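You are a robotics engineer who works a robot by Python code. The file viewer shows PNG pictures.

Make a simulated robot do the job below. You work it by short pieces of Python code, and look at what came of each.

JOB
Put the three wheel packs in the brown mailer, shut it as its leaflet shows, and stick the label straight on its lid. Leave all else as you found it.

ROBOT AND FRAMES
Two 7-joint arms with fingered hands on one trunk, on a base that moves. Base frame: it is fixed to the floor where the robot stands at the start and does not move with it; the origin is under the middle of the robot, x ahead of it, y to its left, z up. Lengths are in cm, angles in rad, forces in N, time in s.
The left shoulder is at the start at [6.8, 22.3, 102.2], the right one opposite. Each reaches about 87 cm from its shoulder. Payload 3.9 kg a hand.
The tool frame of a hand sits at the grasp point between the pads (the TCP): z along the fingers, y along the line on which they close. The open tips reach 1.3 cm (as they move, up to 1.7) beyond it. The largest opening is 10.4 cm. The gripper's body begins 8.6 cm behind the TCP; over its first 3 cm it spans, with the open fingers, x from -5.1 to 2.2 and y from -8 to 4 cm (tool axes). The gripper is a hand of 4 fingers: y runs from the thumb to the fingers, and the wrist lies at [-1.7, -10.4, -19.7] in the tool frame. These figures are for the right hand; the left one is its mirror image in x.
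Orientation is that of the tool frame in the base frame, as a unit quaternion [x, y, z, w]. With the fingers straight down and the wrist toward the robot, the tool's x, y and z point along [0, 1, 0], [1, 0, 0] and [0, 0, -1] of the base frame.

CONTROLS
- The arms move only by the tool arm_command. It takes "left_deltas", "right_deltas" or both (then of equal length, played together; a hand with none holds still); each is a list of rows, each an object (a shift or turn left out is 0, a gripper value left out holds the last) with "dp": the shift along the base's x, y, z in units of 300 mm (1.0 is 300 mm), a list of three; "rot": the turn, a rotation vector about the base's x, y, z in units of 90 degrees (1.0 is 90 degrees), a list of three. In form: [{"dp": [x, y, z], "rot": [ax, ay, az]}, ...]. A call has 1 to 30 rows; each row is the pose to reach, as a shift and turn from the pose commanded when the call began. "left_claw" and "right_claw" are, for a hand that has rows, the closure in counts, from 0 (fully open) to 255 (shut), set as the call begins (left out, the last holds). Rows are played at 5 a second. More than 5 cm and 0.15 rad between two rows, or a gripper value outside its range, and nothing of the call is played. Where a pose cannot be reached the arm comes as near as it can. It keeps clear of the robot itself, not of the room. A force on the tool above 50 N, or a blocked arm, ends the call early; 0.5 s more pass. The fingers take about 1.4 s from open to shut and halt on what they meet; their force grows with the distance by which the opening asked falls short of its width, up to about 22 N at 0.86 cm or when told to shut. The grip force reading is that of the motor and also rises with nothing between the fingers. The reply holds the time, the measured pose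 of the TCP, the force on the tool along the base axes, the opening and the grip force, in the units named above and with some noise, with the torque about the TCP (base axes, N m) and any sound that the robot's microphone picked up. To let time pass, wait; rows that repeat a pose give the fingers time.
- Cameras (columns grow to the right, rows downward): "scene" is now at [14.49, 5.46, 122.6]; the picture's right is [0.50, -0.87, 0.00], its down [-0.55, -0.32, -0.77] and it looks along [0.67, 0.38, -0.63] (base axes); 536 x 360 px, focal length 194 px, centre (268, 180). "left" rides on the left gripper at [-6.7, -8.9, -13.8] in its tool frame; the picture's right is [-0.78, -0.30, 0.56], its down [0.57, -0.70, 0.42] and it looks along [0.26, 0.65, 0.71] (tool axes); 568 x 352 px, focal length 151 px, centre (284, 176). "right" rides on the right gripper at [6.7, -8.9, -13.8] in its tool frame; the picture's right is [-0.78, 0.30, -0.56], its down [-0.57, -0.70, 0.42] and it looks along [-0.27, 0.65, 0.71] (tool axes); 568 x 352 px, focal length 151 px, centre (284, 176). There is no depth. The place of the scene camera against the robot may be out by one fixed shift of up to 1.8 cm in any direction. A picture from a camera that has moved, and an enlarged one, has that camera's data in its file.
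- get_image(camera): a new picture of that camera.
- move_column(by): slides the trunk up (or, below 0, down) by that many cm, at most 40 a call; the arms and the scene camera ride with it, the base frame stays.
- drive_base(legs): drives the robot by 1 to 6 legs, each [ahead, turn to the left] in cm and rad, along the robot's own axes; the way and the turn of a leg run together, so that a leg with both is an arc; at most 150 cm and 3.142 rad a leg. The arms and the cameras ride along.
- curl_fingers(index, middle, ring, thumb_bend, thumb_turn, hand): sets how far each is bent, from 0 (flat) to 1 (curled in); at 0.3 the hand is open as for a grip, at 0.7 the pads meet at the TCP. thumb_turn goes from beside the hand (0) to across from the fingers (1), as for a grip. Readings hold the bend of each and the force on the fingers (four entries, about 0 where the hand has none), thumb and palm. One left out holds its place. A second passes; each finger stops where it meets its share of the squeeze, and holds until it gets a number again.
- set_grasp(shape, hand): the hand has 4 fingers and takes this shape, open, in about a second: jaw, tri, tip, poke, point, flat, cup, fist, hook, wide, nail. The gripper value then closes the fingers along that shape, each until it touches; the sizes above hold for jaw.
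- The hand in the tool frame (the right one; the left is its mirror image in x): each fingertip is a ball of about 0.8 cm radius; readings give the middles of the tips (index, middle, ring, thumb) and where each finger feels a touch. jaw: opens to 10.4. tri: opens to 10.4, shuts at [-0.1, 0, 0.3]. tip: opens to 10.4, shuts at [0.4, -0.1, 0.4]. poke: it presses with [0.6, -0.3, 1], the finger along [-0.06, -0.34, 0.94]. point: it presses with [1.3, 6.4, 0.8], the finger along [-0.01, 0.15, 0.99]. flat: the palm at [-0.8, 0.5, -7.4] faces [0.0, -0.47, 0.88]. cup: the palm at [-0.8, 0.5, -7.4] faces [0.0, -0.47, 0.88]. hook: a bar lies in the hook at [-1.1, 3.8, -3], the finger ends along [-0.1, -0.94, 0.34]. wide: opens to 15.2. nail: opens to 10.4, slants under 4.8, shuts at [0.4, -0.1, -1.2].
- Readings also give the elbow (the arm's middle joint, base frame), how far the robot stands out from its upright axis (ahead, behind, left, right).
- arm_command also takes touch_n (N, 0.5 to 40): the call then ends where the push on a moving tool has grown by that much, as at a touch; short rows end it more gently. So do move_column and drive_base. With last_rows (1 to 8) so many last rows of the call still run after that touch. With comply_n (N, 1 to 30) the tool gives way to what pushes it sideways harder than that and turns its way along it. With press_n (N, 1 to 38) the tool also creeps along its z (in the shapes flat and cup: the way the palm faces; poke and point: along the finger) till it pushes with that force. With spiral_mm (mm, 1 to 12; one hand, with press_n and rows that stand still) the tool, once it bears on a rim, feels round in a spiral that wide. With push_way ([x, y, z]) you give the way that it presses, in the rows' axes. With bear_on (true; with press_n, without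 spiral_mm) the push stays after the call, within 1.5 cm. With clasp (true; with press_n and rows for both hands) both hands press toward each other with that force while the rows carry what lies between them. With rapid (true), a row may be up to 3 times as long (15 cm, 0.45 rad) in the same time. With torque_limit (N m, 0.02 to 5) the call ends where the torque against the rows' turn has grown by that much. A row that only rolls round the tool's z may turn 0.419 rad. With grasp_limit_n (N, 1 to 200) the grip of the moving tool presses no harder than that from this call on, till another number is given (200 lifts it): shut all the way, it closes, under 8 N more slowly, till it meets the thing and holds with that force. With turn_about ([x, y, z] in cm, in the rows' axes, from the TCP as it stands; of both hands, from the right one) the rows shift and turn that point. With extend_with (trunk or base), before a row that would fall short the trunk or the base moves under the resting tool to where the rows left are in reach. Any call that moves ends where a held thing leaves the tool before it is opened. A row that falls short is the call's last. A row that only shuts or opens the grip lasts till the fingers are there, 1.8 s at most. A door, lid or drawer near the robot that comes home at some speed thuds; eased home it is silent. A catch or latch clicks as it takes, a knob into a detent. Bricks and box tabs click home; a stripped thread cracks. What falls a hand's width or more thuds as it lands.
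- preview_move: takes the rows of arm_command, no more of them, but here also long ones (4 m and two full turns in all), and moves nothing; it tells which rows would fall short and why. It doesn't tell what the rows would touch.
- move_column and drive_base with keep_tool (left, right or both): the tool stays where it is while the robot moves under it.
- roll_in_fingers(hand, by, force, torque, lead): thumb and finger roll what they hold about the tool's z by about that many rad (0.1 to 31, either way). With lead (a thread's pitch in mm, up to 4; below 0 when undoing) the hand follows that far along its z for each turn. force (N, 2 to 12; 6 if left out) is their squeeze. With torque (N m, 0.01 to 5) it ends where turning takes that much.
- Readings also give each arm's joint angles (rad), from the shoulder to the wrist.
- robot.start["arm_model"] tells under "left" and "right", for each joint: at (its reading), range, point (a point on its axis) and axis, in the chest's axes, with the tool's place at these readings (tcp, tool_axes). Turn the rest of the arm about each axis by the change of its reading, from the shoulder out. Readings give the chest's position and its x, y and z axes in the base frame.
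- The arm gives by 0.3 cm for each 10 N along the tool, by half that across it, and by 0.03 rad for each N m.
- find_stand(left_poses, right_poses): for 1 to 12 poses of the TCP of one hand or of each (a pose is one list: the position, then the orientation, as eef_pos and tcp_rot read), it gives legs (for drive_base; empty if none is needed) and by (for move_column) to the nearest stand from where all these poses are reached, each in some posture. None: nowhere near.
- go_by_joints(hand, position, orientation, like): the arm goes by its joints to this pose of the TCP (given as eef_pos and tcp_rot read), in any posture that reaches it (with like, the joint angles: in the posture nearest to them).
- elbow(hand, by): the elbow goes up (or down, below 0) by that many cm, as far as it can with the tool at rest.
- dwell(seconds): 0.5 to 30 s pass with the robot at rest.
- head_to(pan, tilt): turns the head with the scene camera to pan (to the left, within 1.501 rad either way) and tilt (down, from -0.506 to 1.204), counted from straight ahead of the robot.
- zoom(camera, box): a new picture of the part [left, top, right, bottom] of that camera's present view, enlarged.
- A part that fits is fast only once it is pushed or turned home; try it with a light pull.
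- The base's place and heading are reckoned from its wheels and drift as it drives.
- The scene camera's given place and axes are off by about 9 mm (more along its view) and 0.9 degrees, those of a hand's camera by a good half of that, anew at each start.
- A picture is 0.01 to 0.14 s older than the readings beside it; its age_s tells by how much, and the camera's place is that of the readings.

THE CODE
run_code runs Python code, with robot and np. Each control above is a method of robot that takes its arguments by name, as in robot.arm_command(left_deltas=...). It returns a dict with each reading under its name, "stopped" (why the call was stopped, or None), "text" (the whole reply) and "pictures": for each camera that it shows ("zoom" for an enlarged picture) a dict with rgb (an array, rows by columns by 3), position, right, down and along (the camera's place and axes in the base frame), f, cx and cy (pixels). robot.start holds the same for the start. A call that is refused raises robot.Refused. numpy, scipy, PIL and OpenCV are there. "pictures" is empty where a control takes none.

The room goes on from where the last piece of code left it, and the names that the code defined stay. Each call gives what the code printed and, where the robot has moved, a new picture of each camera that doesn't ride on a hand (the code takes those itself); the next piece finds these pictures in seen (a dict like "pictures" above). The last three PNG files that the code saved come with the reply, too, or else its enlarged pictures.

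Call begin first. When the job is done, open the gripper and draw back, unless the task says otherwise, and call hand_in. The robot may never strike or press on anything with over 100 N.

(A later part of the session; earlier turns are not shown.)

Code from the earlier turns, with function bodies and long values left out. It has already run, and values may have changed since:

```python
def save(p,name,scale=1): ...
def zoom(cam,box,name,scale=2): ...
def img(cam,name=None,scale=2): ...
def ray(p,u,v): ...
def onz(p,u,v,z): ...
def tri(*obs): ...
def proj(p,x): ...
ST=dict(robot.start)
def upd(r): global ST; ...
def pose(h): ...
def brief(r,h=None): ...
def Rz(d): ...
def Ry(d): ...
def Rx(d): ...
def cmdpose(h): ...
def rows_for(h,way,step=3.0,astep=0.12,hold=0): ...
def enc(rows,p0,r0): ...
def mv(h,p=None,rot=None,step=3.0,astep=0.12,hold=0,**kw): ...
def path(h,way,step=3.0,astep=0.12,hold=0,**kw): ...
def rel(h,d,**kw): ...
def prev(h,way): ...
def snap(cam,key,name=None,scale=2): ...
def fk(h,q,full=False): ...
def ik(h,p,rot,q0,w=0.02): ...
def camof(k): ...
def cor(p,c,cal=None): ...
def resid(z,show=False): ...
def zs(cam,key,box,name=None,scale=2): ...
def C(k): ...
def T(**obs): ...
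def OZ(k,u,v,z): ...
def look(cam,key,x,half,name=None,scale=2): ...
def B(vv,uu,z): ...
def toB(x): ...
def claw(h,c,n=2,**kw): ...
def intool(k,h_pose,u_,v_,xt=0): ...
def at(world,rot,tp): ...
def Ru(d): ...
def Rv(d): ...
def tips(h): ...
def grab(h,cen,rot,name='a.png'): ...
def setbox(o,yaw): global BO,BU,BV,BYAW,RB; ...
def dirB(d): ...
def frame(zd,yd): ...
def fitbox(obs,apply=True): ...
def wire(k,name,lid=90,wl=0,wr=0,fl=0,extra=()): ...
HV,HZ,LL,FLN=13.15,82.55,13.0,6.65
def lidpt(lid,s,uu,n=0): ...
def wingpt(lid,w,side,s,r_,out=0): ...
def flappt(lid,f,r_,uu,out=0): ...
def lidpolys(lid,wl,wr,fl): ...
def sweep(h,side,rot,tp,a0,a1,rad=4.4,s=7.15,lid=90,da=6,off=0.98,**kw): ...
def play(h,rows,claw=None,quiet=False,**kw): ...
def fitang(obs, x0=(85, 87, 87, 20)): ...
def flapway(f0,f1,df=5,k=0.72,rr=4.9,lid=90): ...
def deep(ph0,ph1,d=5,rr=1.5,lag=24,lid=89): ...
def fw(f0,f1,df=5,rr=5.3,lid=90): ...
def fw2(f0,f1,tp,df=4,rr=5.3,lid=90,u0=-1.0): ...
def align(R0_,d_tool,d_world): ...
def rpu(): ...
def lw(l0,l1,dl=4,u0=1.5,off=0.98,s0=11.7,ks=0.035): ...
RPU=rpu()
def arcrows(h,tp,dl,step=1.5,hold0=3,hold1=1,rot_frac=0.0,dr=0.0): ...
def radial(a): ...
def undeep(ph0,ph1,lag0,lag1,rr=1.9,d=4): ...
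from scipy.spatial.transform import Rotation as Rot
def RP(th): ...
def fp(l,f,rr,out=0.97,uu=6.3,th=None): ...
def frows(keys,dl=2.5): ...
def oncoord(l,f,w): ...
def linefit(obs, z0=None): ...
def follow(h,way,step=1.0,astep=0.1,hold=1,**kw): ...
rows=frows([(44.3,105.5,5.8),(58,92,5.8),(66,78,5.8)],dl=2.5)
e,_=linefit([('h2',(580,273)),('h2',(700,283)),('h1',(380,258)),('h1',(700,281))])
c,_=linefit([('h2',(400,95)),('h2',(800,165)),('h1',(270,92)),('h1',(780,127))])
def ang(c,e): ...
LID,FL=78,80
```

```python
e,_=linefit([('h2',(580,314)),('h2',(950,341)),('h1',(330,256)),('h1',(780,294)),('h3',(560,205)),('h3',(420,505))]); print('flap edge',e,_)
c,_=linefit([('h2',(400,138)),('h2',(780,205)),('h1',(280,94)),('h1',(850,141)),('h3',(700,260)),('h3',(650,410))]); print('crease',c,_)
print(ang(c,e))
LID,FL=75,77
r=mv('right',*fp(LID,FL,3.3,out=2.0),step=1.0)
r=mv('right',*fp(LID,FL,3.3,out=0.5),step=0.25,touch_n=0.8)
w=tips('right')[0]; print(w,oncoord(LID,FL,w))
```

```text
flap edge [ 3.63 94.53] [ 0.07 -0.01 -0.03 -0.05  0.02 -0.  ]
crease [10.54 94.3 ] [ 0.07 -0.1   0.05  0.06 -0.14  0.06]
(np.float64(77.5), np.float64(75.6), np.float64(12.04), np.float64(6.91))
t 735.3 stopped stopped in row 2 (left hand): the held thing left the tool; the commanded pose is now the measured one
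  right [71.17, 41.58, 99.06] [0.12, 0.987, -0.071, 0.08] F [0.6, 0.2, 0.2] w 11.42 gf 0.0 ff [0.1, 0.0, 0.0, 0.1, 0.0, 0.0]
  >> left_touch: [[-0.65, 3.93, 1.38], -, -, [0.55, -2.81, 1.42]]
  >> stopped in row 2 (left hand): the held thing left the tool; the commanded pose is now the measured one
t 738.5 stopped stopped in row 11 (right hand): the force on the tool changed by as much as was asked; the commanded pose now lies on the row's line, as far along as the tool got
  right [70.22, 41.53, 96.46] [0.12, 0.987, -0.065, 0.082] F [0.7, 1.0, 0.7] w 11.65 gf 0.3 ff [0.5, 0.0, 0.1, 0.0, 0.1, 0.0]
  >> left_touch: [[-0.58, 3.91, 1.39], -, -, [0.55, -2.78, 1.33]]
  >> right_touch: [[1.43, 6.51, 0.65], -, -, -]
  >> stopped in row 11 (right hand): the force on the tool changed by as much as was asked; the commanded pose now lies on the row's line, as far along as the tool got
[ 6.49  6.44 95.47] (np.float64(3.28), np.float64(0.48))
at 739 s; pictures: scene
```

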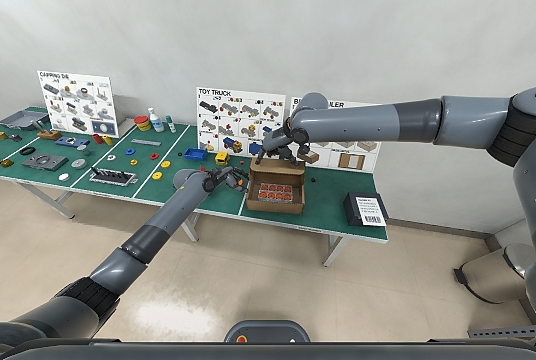

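```python
print(ST['left_finger forces'],ST['left_wrist_force'],tips('left')[[0,3]])
p,r_=pose('left')
r=play('left',[(p,r_)]*5,press_n=11,bear_on=True,push_way=[0,0,-1])
print(ST['left_finger forces'],tips('left')[[0,3]])
if not r['stopped']:
    rows=[fp(75+(50-75)*t,80+(100-80)*min(1,t*1.5),3.2,out=0.5) for t in np.linspace(0.08,1,13)]+[fp(50+(38-50)*t,100+4*t,3.2,out=0.5) for t in np.linspace(0.17,1,6)]
    r=follow('right',rows,touch_n=9)
print(tips('right')[[0,3]],ST['right_touch'],ST['right_finger forces'],ST['left_finger forces'],ST['right_joint angles'])
look('left','h2',B(3,0,86),150,'b.png')
look('scene','h1',B(5,0,86),45,'a.png')
look('right','h3',B(1,0,84),120,'c.png')
```

```text
[3.2, 0.1, 0.0, 0.0, 7.6, 0.0] [0.3, 1.7, 10.5] [[ 9.39 10.78 83.23]
 [ 3.48 10.75 83.45]]
t 739.7 stopped None
  left [70.42, 52.96, 83.32] [0.618, 0.672, -0.319, 0.254] F [0.6, 1.6, 10.2] w 4.66 gf 5.5 ff [3.3, 0.0, 0.0, 0.0, 7.6, 0.1]
  >> left_touch: [[-0.62, 3.92, 1.4], -, -, [0.49, -2.8, 1.28]]
  >> right_touch: [[1.43, 6.37, 0.85], -, -, -]
[3.3, 0.0, 0.0, 0.0, 7.6, 0.1] [[ 9.39 10.78 83.23]
 [ 3.48 10.75 83.45]]
t 744.2 stopped None
  right [64.05, 42.17, 88.85] [0.135, 0.831, -0.046, 0.538] F [-1.0, -0.2, 2.4] w 11.5 gf 0.7 ff [2.2, 0.1, 0.0, 0.0, 0.0, 0.0]
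  >> left_touch: [[-0.68, 3.83, 1.48], -, -, [0.48, -2.79, 1.29]]
  >> right_touch: [[1.47, 6.23, 0.65], -, -, -]
[[ 1.22  6.31 88.06]
 [-0.75 -6.44 88.36]] [[1.47, 6.23, 0.65], None, None, None] [2.2, 0.1, 0.0, 0.0, 0.0, 0.0] [3.0, 0.1, 0.2, 0.0, 7.7, 0.1] [0.812, 0.812, -1.637, 1.857, -0.71, -0.955, 0.733]
at 744 s; pictures: scene, b.png, a.png, c.png
```

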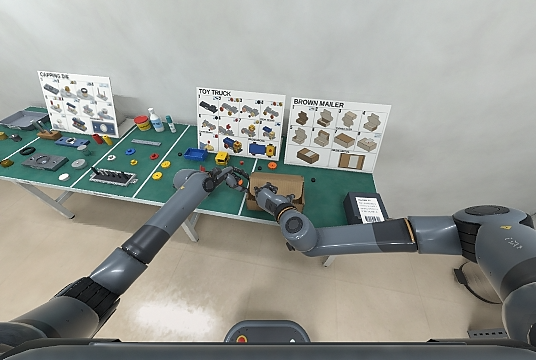

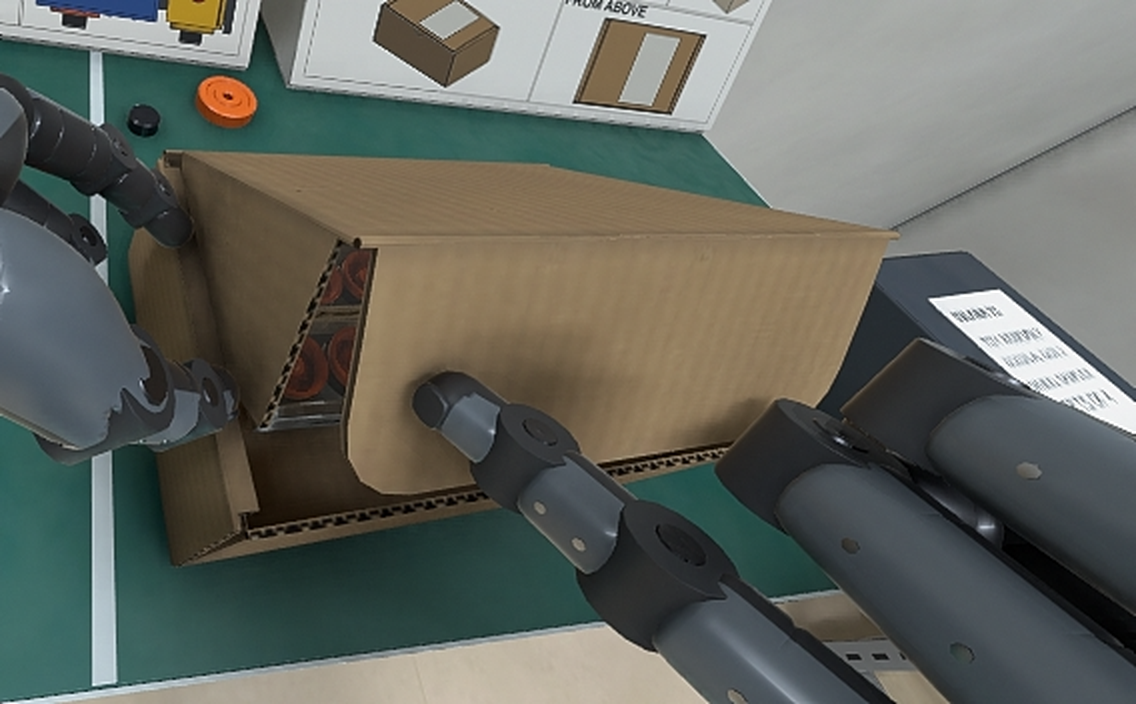

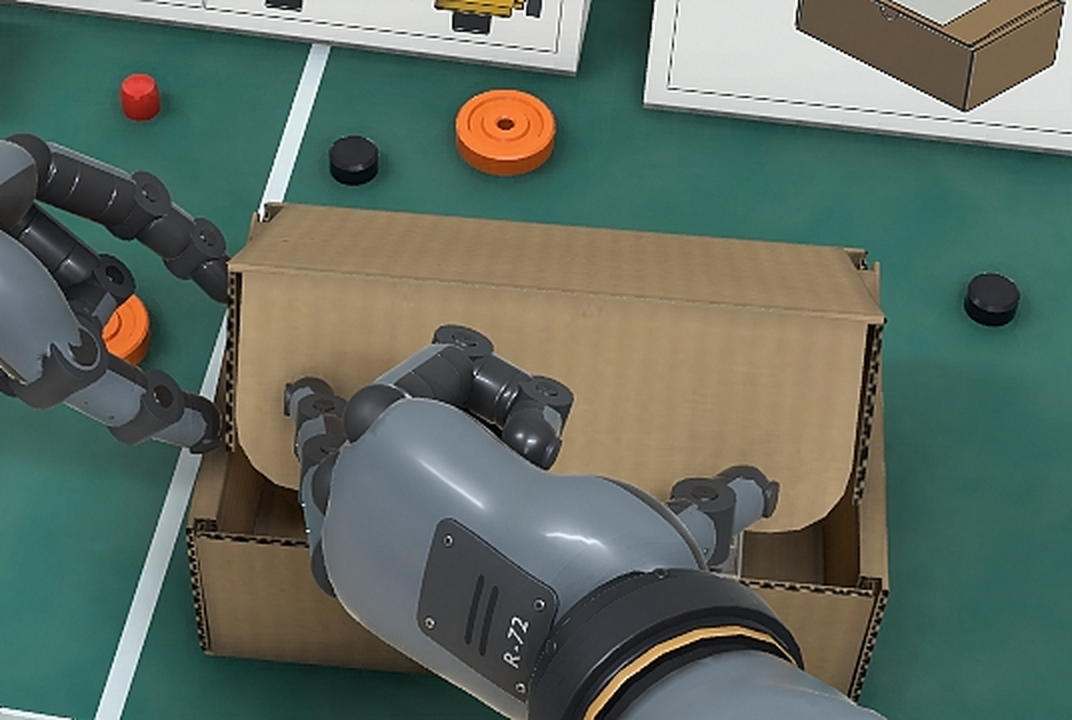

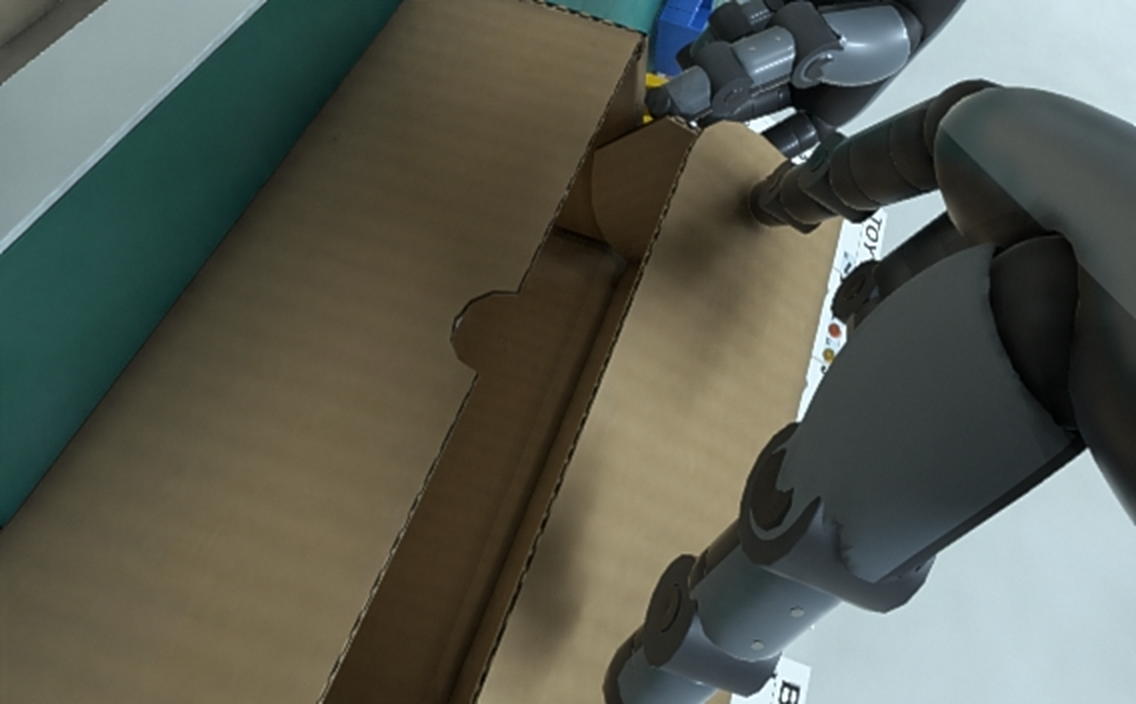

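```python
e,_=linefit([('h2',(410,493)),('h2',(720,443)),('h1',(750,532)),('h1',(780,533)),('h3',(680,170)),('h3',(480,690))]); print('flap edge',e,_)
w_,_=linefit([('h2',(300,528)),('h2',(680,460)),('h1',(260,538)),('h1',(820,587)),('h3',(578,170)),('h3',(327,695))]); print('wall',w_,_)
c,_=linefit([('h2',(400,246)),('h2',(860,240)),('h1',(260,275)),('h1',(850,321)),('h3',(828,260)),('h3',(803,400))]); print('crease',c,_)
print(ang(c,e),tips('right')[0], 'D',np.hypot(HV-e[0],e[1]-HZ))
```

```text
flap edge [ 0.12 85.04] [ 0.04 -0.06  0.04 -0.01  0.04 -0.06]
wall [ 0.11 82.34] [ 0.11 -0.12  0.09 -0.07  0.04 -0.05]
crease [ 3.98 90.44] [ 0.03 -0.11  0.14 -0.05  0.12 -0.13]
(np.float64(40.7), np.float64(95.2), np.float64(12.1), np.float64(6.64)) [ 1.22  6.31 88.06] D 13.265783052650908
at 744 s; pictures: none, as the robot has not moved
```

```python
L2=12.1
def f2(l,f,rr,out):
    a=np.radians(l); c=np.array([HV-L2*np.cos(a),HZ+L2*np.sin(a)])
    b=np.radians(l-f); e=np.array([-np.cos(b),np.sin(b)]); n=np.array([np.sin(b),np.cos(b)])
    return c+e*rr+n*out
print(f2(40.7,95.2,3.54,0.86),f2(40.7,95.2,6.64,0),f2(33.5,102.3,6.64,0),f2(33.5,102.3,3.54,0.86))
p0,q0=pose('right'); base=f2(40.7,95.2,3.54,0.86)
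def fq(l,f,rr=3.54):
    d=f2(l,f,rr,0.86)-base
    return (p0+B(d[0],0,d[1])-B(0,0,0),q0)
r=follow('right',[fq(40.7-7.2*t,95.2+7.1*min(1,1.5*t),3.54-0.15*t) for t in np.linspace(0.125,1,8)],touch_n=6)
print(tips('right')[[0,3]],ST['right_finger forces'],ST['left_finger forces'])
look('left','h2',B(2,0,84),130,'b.png')
look('scene','h1',B(3,0,85),40,'a.png')
look('right','h3',B(1,0,84),120,'c.png')
```

```text
[ 1.221 88.058] [ 0.121 85.035] [ 0.659 83.038] [ 0.978 86.239]
t 746.2 stopped None
  right [63.63, 42.24, 87.05] [0.134, 0.831, -0.045, 0.538] F [-0.4, -0.2, 2.2] w 11.51 gf 0.9 ff [2.1, 0.1, 0.0, 0.0, 0.0, 0.0]
  >> left_touch: [[-0.56, 3.89, 1.37], -, -, [0.5, -2.82, 1.22]]
  >> right_touch: [[1.29, 6.32, 0.64], -, -, -]
[[ 0.8   6.48 86.25]
 [-1.15 -6.41 86.55]] [2.1, 0.1, 0.0, 0.0, 0.0, 0.0] [3.0, 0.0, 0.1, 0.1, 7.9, 0.0]
at 746 s; pictures: scene, b.png, a.png, c.png
```

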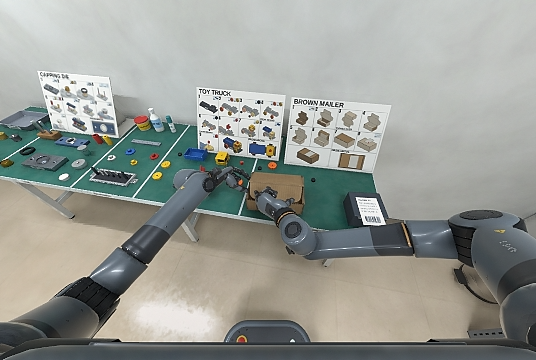

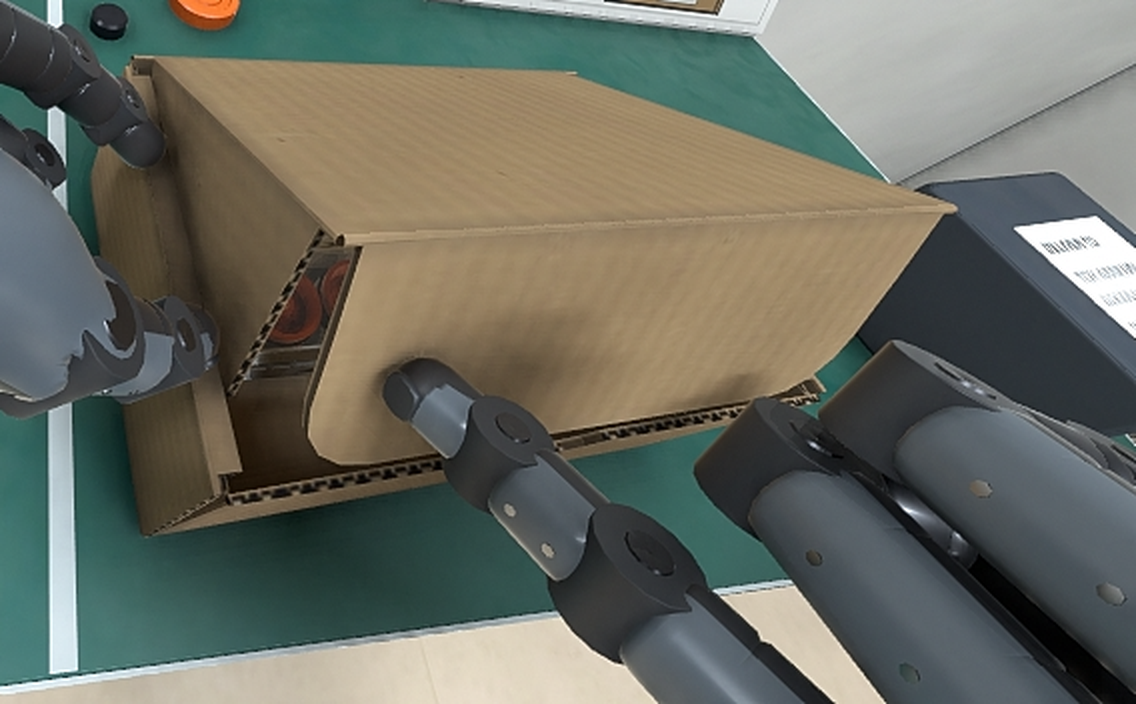

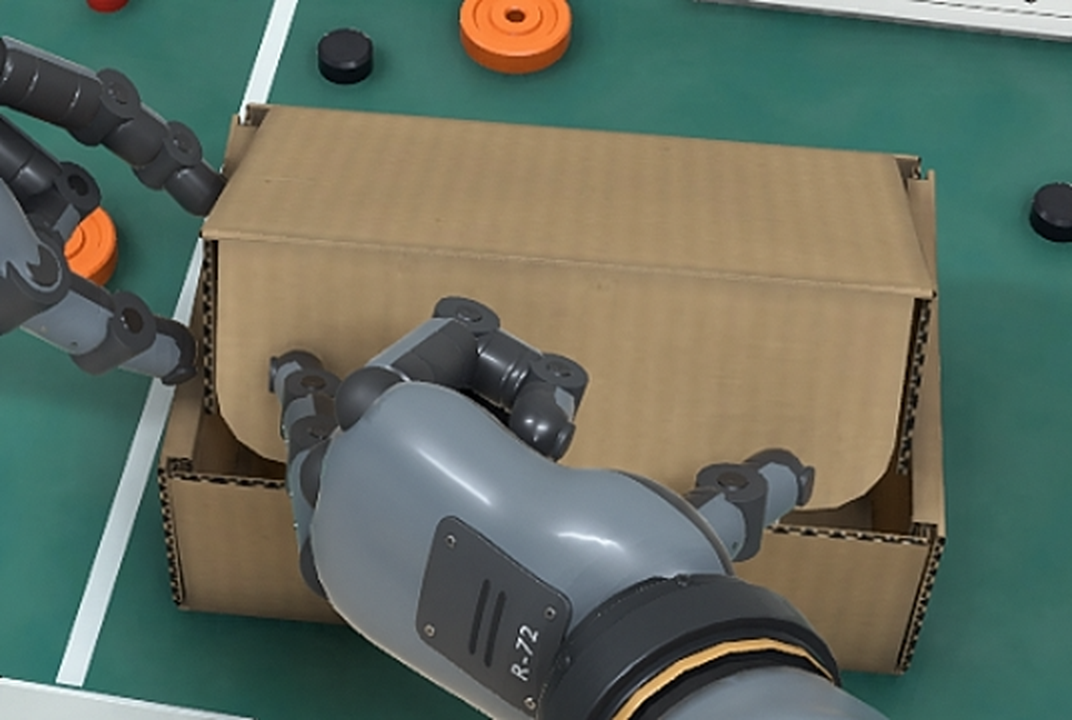

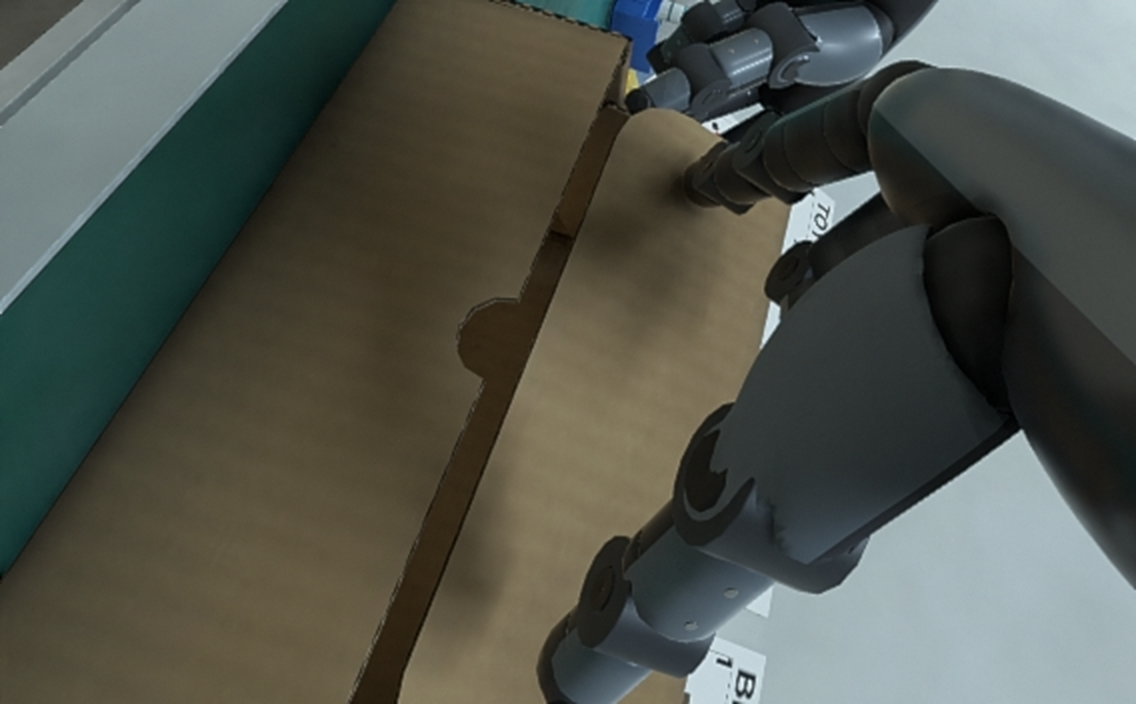

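```python
e,_=linefit([('h2',(360,465)),('h2',(720,403)),('h1',(810,509)),('h1',(825,509)),('h3',(605,165)),('h3',(410,660))]); print('flap edge',e,_)
w_,_=linefit([('h2',(300,487)),('h2',(680,422)),('h1',(240,482)),('h1',(850,535)),('h3',(580,160)),('h3',(355,690))]); print('wall',w_,_)
zs('left','h4',[330,130,400,173],None)
look('left','h4',B(0.3,6,82.6),35,'b.png')
```

```text
flap edge [ 0.33 83.11] [ 0.09 -0.1   0.03 -0.01  0.01 -0.02]
wall [ 0.08 82.36] [ 0.01 -0.12  0.15 -0.01 -0.05 -0.02]
at 746 s; pictures: b.png
```

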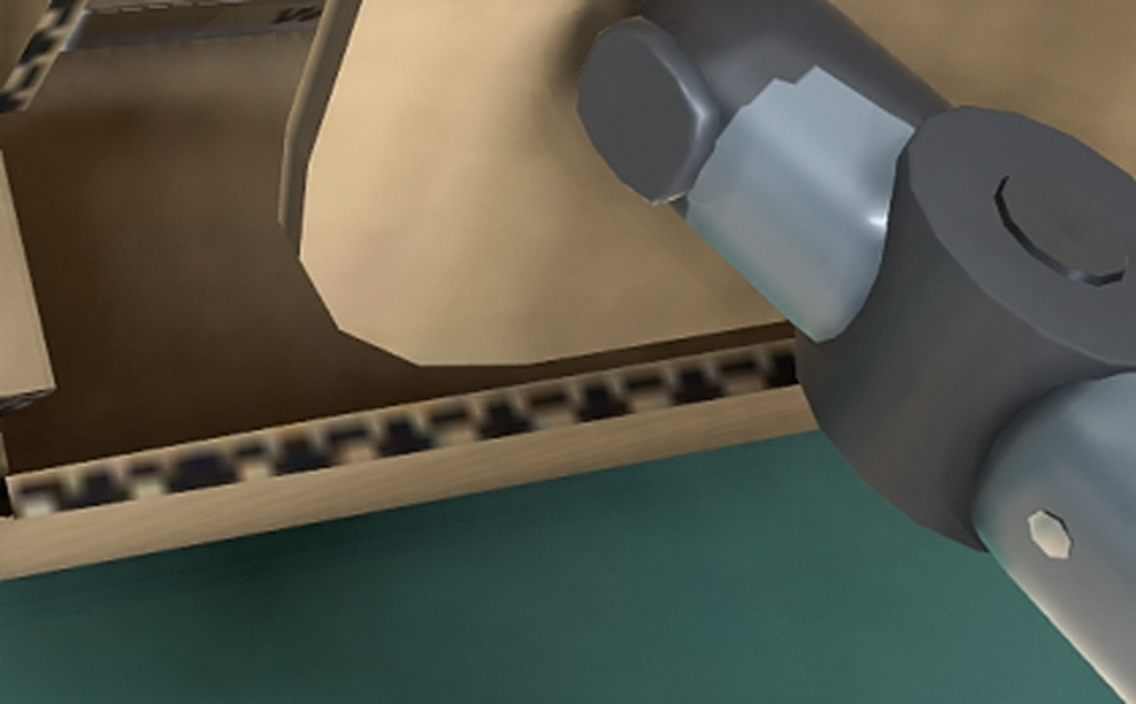

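```python
way=[fq(33.2,104,3.39),fq(32,104.3,3.39),fq(31,104.3,3.39),fq(30,104.3,3.39),fq(29,104.3,3.39),fq(28,104.3,3.39),fq(27,104.0,3.39)]
r=follow('right',way,touch_n=3)
print(tips('right')[[0,3]],ST['right_finger forces'],ST['left_finger forces'])
look('left','h2',B(1,3,84),80,'b.png')
look('right','h3',B(1,0,84),120,'c.png')
```

```text
t 748.0 stopped None
  right [63.61, 42.18, 85.59] [0.134, 0.831, -0.045, 0.538] F [-1.8, 0.5, 1.7] w 11.51 gf 1.2 ff [2.4, 0.0, 0.0, 0.0, 0.0, 0.0]
  >> left_touch: [[-0.53, 3.89, 1.39], -, -, [0.52, -2.8, 1.31]]
  >> right_touch: [[1.14, 6.43, 0.69], -, -, -]
[[ 0.79  6.42 84.79]
 [-1.17 -6.47 85.09]] [2.4, 0.0, 0.0, 0.0, 0.0, 0.0] [3.0, 0.0, 0.0, 0.1, 7.9, 0.0]
at 748 s; pictures: scene, b.png, c.png
```

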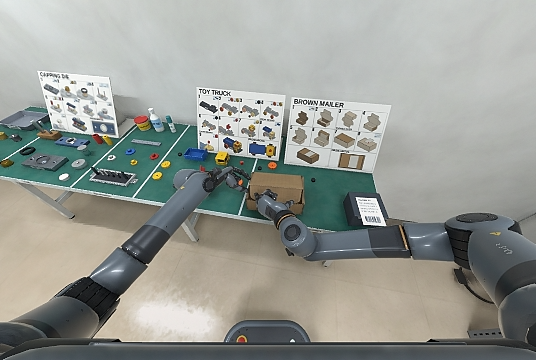

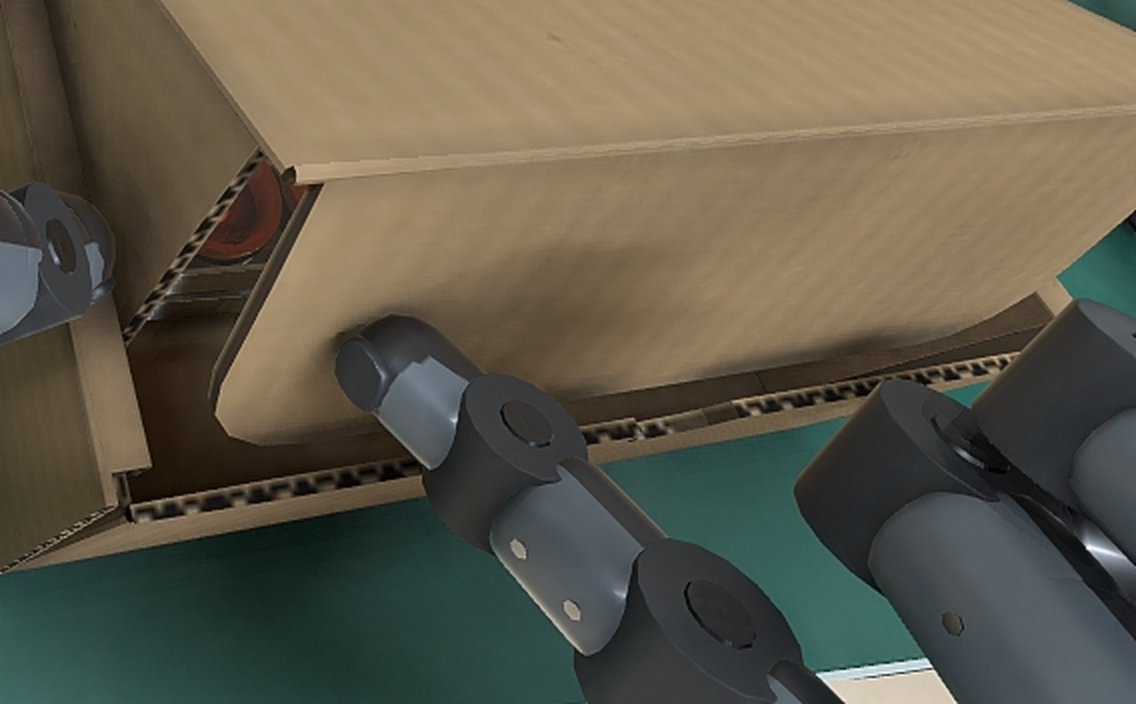

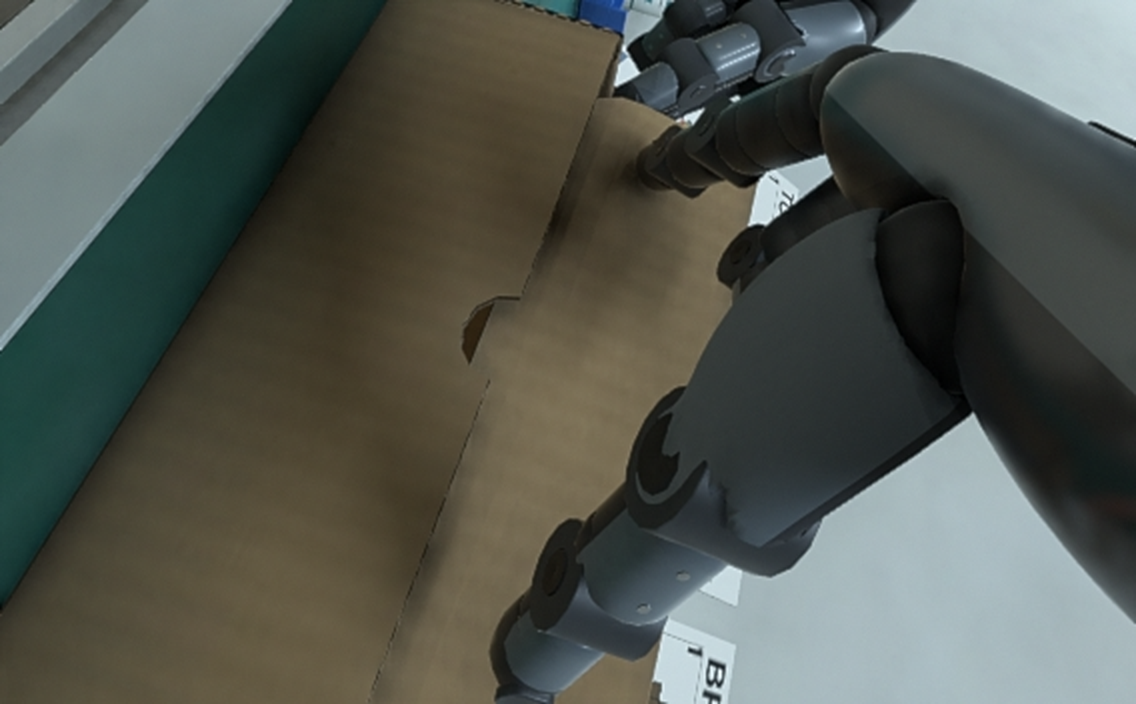

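```python
way=[fq(26,103.5,3.39),fq(25,103,3.39),fq(24,102.5,3.39),fq(23,102,3.39),fq(22.5,101.7,3.39)]
r=follow('right',way,touch_n=3)
t=tips('right'); print(t[[0,3]],ST['right_finger forces'],ST['left_finger forces'])
ti=np.array(ST['right_fingertips'][0]); tt=np.array(ST['right_fingertips'][3])
def minrot(a,b):
    a=a/np.linalg.norm(a); b=b/np.linalg.norm(b); c=np.cross(a,b); s=np.linalg.norm(c)
    return Rot.from_rotvec(c/s*np.arctan2(s,a@b)) if s>1e-9 else Rot.identity()
def thumb_to(v,z):
    I=B(*I0); Dd=np.linalg.norm(ti-tt); du=np.sqrt(Dd**2-(v-I0[0])**2-(z-I0[2])**2)
    q=minrot(qq.apply(tt-ti),B(v,I0[1]-du,z)-I)*qq
    return (at(I,q,ti),q)
pp,qq=pose('right'); I0=t[0].copy()
T0=t[3]
way=[thumb_to(T0[0],T0[2]+(89.2-T0[2])*k/6) for k in range(1,7)]+[thumb_to(T0[0]+(3.6-T0[0])*k/6,89.2) for k in range(1,7)]
prev('right',way)
if not r['stopped']:
    r=follow('right',way,touch_n=4)
    print(tips('right')[[0,3]],ST['right_finger forces'],ST['left_finger forces'])
look('left','h2',B(2,0,85),120,'b.png')
look('scene','h1',B(3,0,85),40,'a.png')
```

```text
t 749.5 stopped None
  right [63.37, 42.19, 84.78] [0.134, 0.831, -0.045, 0.538] F [-1.3, 0.3, 2.4] w 11.54 gf 1.7 ff [2.8, 0.0, 0.0, 0.1, 0.0, 0.1]
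  >> left_touch: [[-0.61, 3.87, 1.39], -, -, [0.47, -2.75, 1.32]]
  >> right_touch: [[1.13, 6.37, 0.71], -, -, -]
[[ 0.55  6.41 83.98]
 [-1.41 -6.48 84.28]] [2.8, 0.0, 0.0, 0.1, 0.0, 0.1] [2.8, 0.0, 0.0, 0.0, 7.8, 0.1]
every row is in reach
right fingertips at the last pose, as now bent (base frame): [[64.7, 48.4, 84.1], [61.5, 43.0, 90.9], [61.9, 43.4, 92.8], [66.5, 36.7, 89.4]]
t 752.4 stopped None
  right [65.93, 43.07, 87.25] [-0.131, 0.843, -0.111, 0.51] F [-2.3, -1.5, 0.7] w 11.58 gf 1.6 ff [2.4, 0.0, 0.0, 0.0, 0.0, 0.1]
  >> left_touch: [[-0.56, 3.85, 1.39], -, -, [0.52, -2.85, 1.31]]
  >> right_touch: [[1.08, 6.3, 0.63], -, -, -]
[[ 0.63  6.53 84.09]
 [ 3.57 -5.04 89.36]] [2.4, 0.0, 0.0, 0.0, 0.0, 0.1] [3.1, 0.0, 0.1, 0.0, 7.9, 0.0]
at 752 s; pictures: scene, b.png, a.png
```

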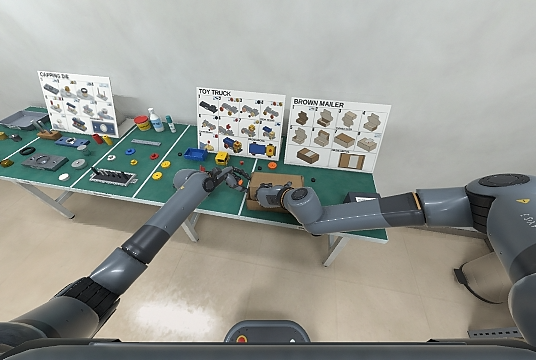

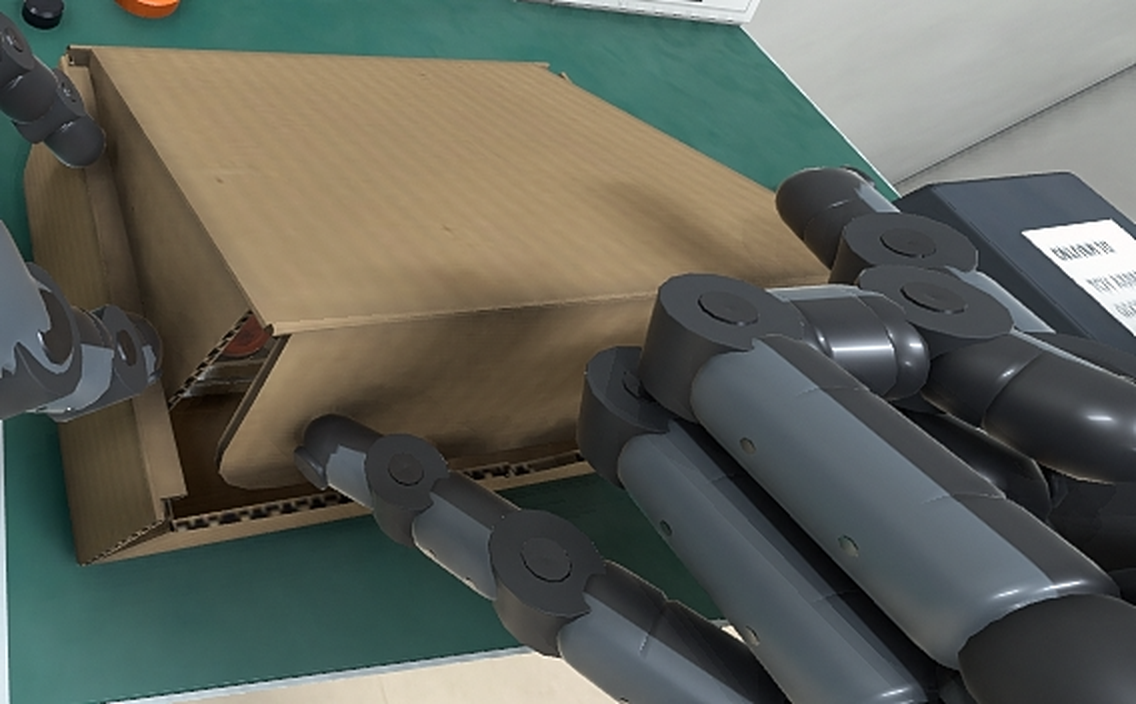

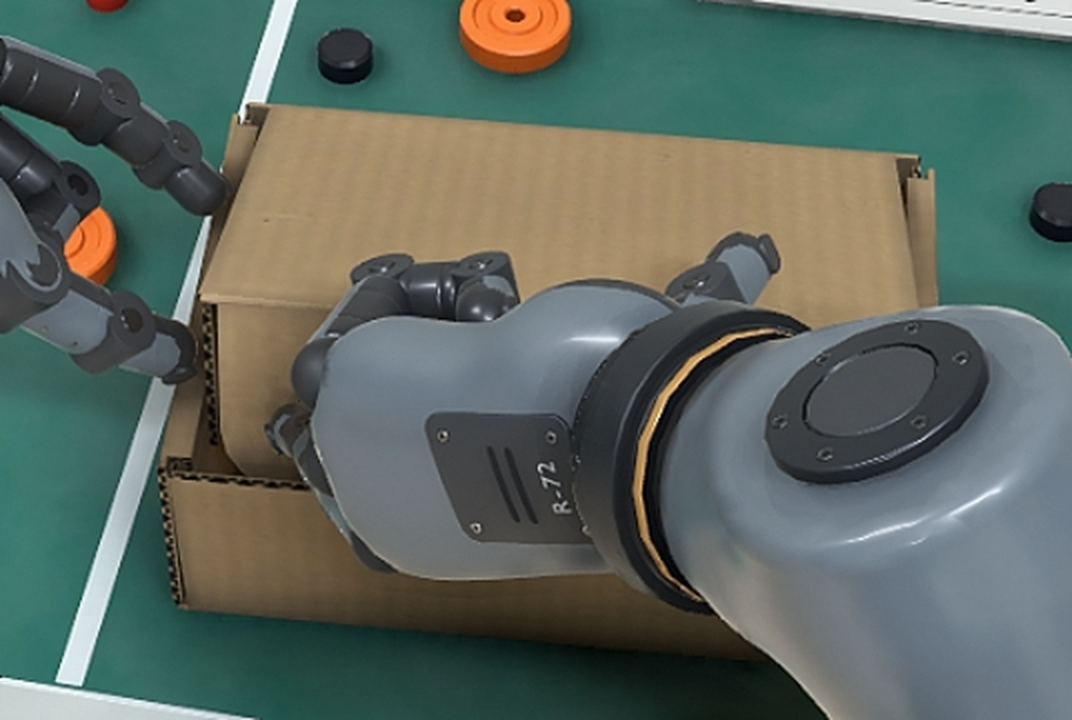

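```python
r=follow('right',[thumb_to(3.7,z) for z in (88.8,88.4,88.0,87.7)])
t=tips('right'); print(t[[0,3]],ST['right_finger forces'])
pp,qq=pose('right'); T0=t[3].copy(); I0=t[0].copy()
def index_to(v,z,Tv=None,Tz=None):
    Tv=T0[0] if Tv is None else Tv; Tz=T0[2] if Tz is None else Tz
    Tw=B(Tv,T0[1],Tz); Dd=np.linalg.norm(ti-tt); du=np.sqrt(Dd**2-(v-Tv)**2-(z-Tz)**2)
    q=minrot(qq.apply(ti-tt),B(v,T0[1]+du,z)-Tw)*qq
    return (at(Tw,q,tt),q)
way=[index_to(I0[0]-0.3,I0[2]),index_to(I0[0]-0.6,I0[2]+0.1),index_to(I0[0]-1.0,I0[2]+0.4)]
r=follow('right',way)
print(tips('right')[[0,3]],ST['right_finger forces'],ST['left_finger forces'])
look('left','h2',B(2,0,85),120,'b.png')
```

```text
t 753.9 stopped None
  right [65.95, 42.53, 86.33] [-0.105, 0.848, -0.053, 0.517] F [-2.3, 0.6, 1.9] w 11.73 gf 2.1 ff [2.0, 0.1, 0.0, 0.0, 1.9, 0.0]
  >> left_touch: [[-0.63, 3.84, 1.35], -, -, [0.56, -2.79, 1.28]]
  >> right_touch: [[1.25, 6.44, 0.57], -, -, [0.85, -5.93, -0.93]]
[[ 0.42  6.53 83.94]
 [ 3.56 -5.83 87.67]] [2.0, 0.1, 0.0, 0.0, 1.9, 0.0]
t 755.0 stopped stopped in row 3 (right hand): the held thing left the tool; the commanded pose is now the measured one
  right [65.5, 42.2, 86.32] [-0.119, 0.849, -0.043, 0.514] F [-0.5, -0.5, -0.1] w 11.48 gf 0.2 ff [0.0, 0.0, 0.0, 0.0, 0.1, 0.0]
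  >> left_touch: [[-0.51, 3.86, 1.38], -, -, [0.55, -2.77, 1.34]]
  >> stopped in row 3 (right hand): the held thing left the tool; the commanded pose is now the measured one
t 755.6 stopped None
  right [65.31, 42.47, 86.71] [-0.129, 0.85, -0.024, 0.51] F [-0.3, -0.8, 0.3] w 11.72 gf 0.1 ff [0.1, 0.0, 0.0, 0.0, 0.1, 0.0]
  >> left_touch: [[-0.57, 3.98, 1.35], -, -, [0.42, -2.76, 1.29]]
[[-0.52  6.14 84.52]
 [ 3.5  -5.97 87.79]] [0.1, 0.0, 0.0, 0.0, 0.1, 0.0] [2.9, 0.0, 0.0, 0.1, 8.2, 0.0]
at 756 s; pictures: scene, b.png
```

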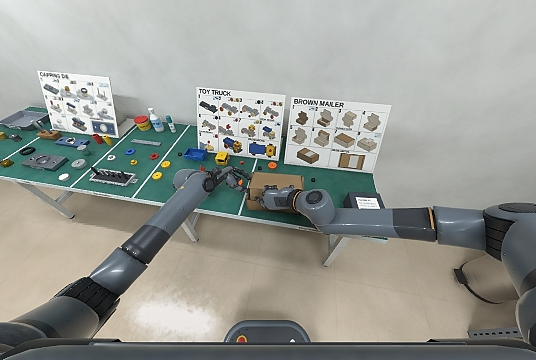

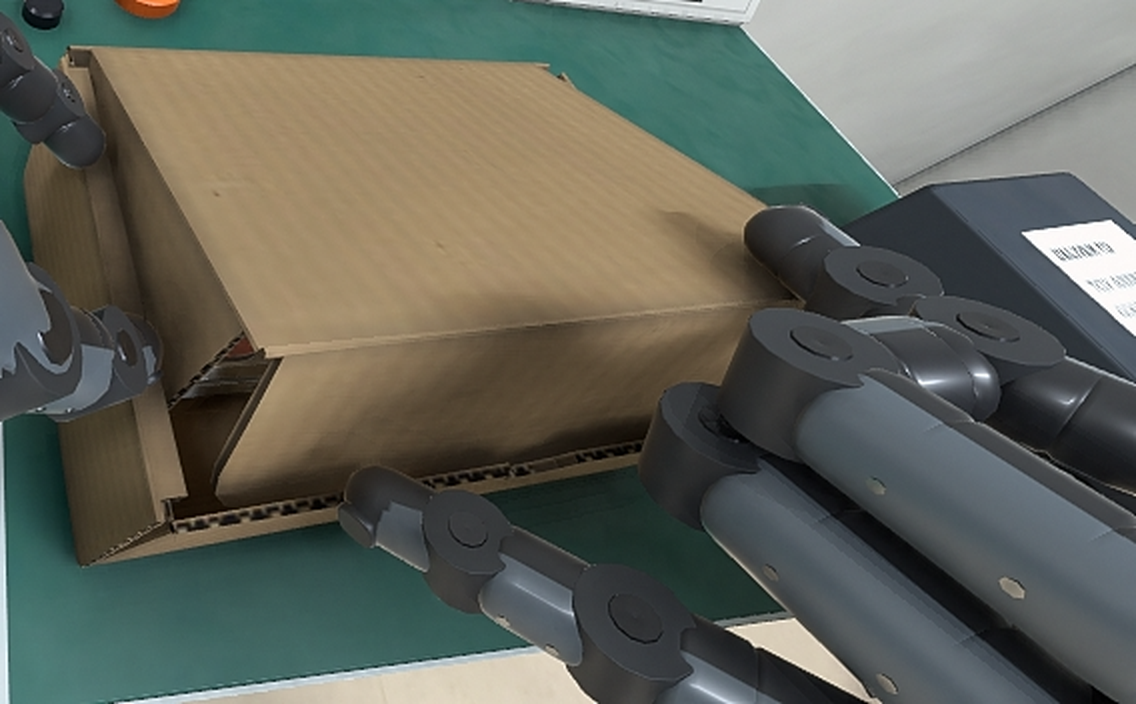

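```python
TPU=(ti+tt)/2
q=Ru(20)*RPU
q=minrot(q.apply(ti-tt),B(0,1,0)-B(0,0,0))*q
RPL=q
way=[index_to(-1.2,87.5,3.5,88.3),(at(B(3.0,0,89.0),q,TPU),q)]
r=follow('right',way,step=1.0)
print(tips('right')[[0,3]],ST['right_finger forces'])
way=[(at(B(*lidpt(l,10.3,0,-1.0)),q,TPU),q) for l in np.arange(24,-0.1,-3)]
r=follow('right',way,step=0.5,touch_n=10)
print(tips('right')[[0,3]],ST['right_finger forces'],ST['left_finger forces'])
look('left','h2',B(2,0,83),120,'b.png')
look('scene','h1',B(4,0,83),40,'a.png')
```

```text
t 757.8 stopped None
  right [66.99, 41.95, 89.36] [0.091, 0.949, 0.005, 0.301] F [0.0, -0.1, -0.2] w 11.65 gf 0.1 ff [0.1, 0.0, 0.1, 0.0, 0.0, 0.0]
  >> left_touch: [[-0.65, 3.97, 1.33], -, -, [0.56, -2.8, 1.28]]
[[ 2.98  6.57 89.  ]
 [ 2.73 -6.6  88.91]] [0.1, 0.0, 0.1, 0.0, 0.0, 0.0]
t 762.3 stopped None
  right [67.01, 42.09, 84.05] [0.087, 0.95, 0.007, 0.301] F [0.1, -0.1, 1.8] w 11.64 gf 1.2 ff [1.5, 0.0, 0.0, 0.1, 0.1, 0.0]
  >> left_touch: [[-0.58, 3.89, 1.42], -, -, [0.42, -2.69, 1.33]]
  >> right_touch: [[1.73, 6.28, 0.56], -, -, -]
[[ 2.93  6.71 83.7 ]
 [ 3.1  -6.41 83.91]] [1.5, 0.0, 0.0, 0.1, 0.1, 0.0] [3.1, 0.0, 0.1, 0.1, 8.1, 0.0]
at 762 s; pictures: scene, b.png, a.png
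```

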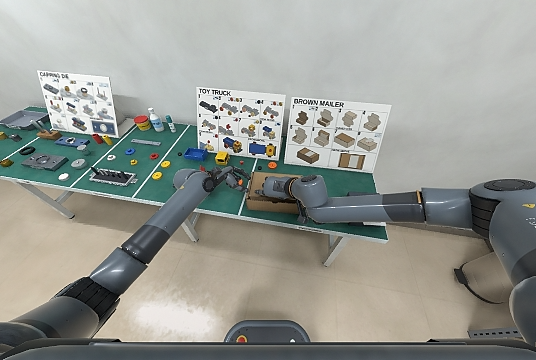

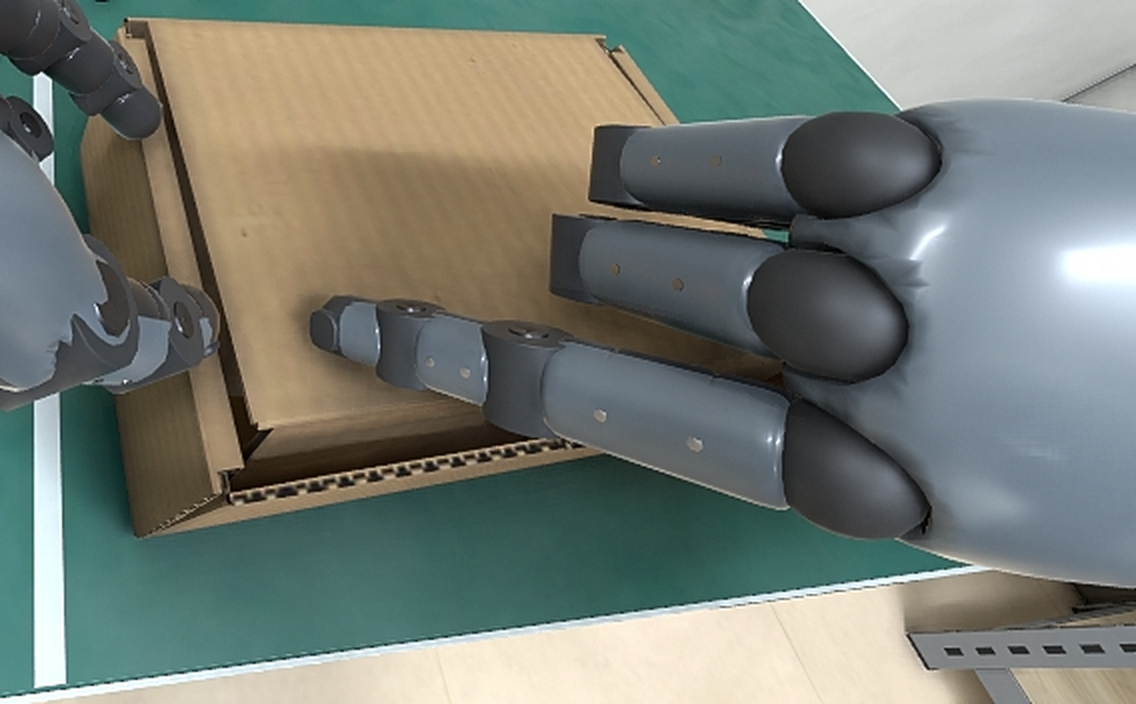

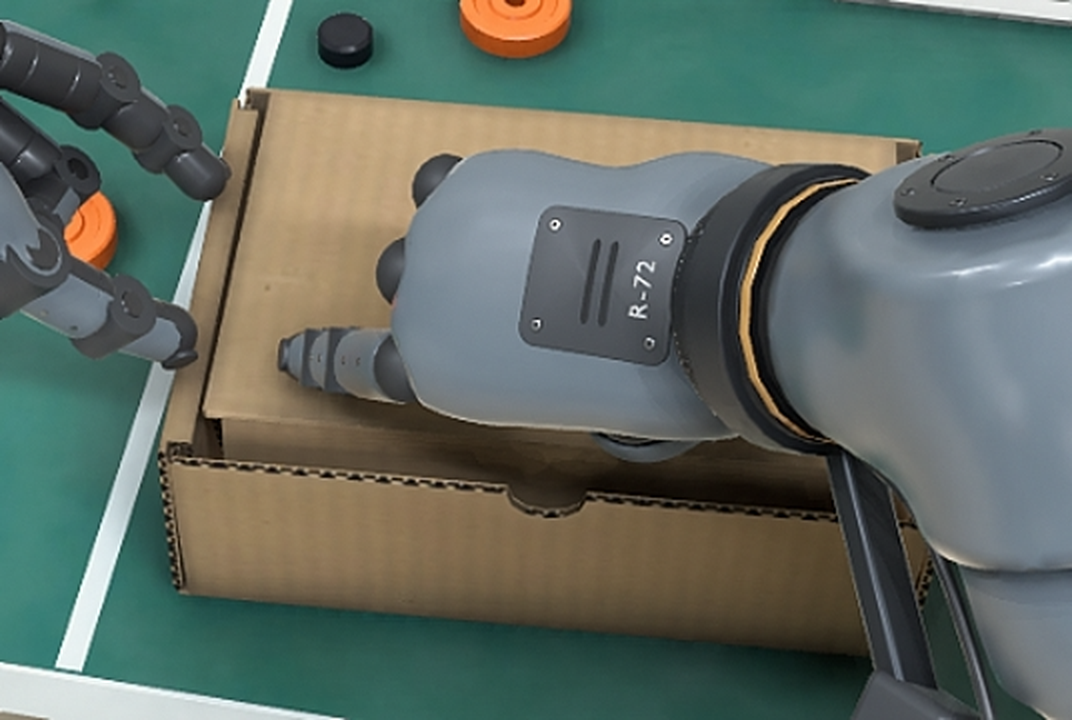

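```python
look('left','h2',B(13,10,81),30,'b.png')
look('scene','h1',B(13,10,82),14,'a.png')
look('right','h3',B(6,-10,81),130,'c.png')
```

```text
at 762 s; pictures: b.png, a.png, c.png
```

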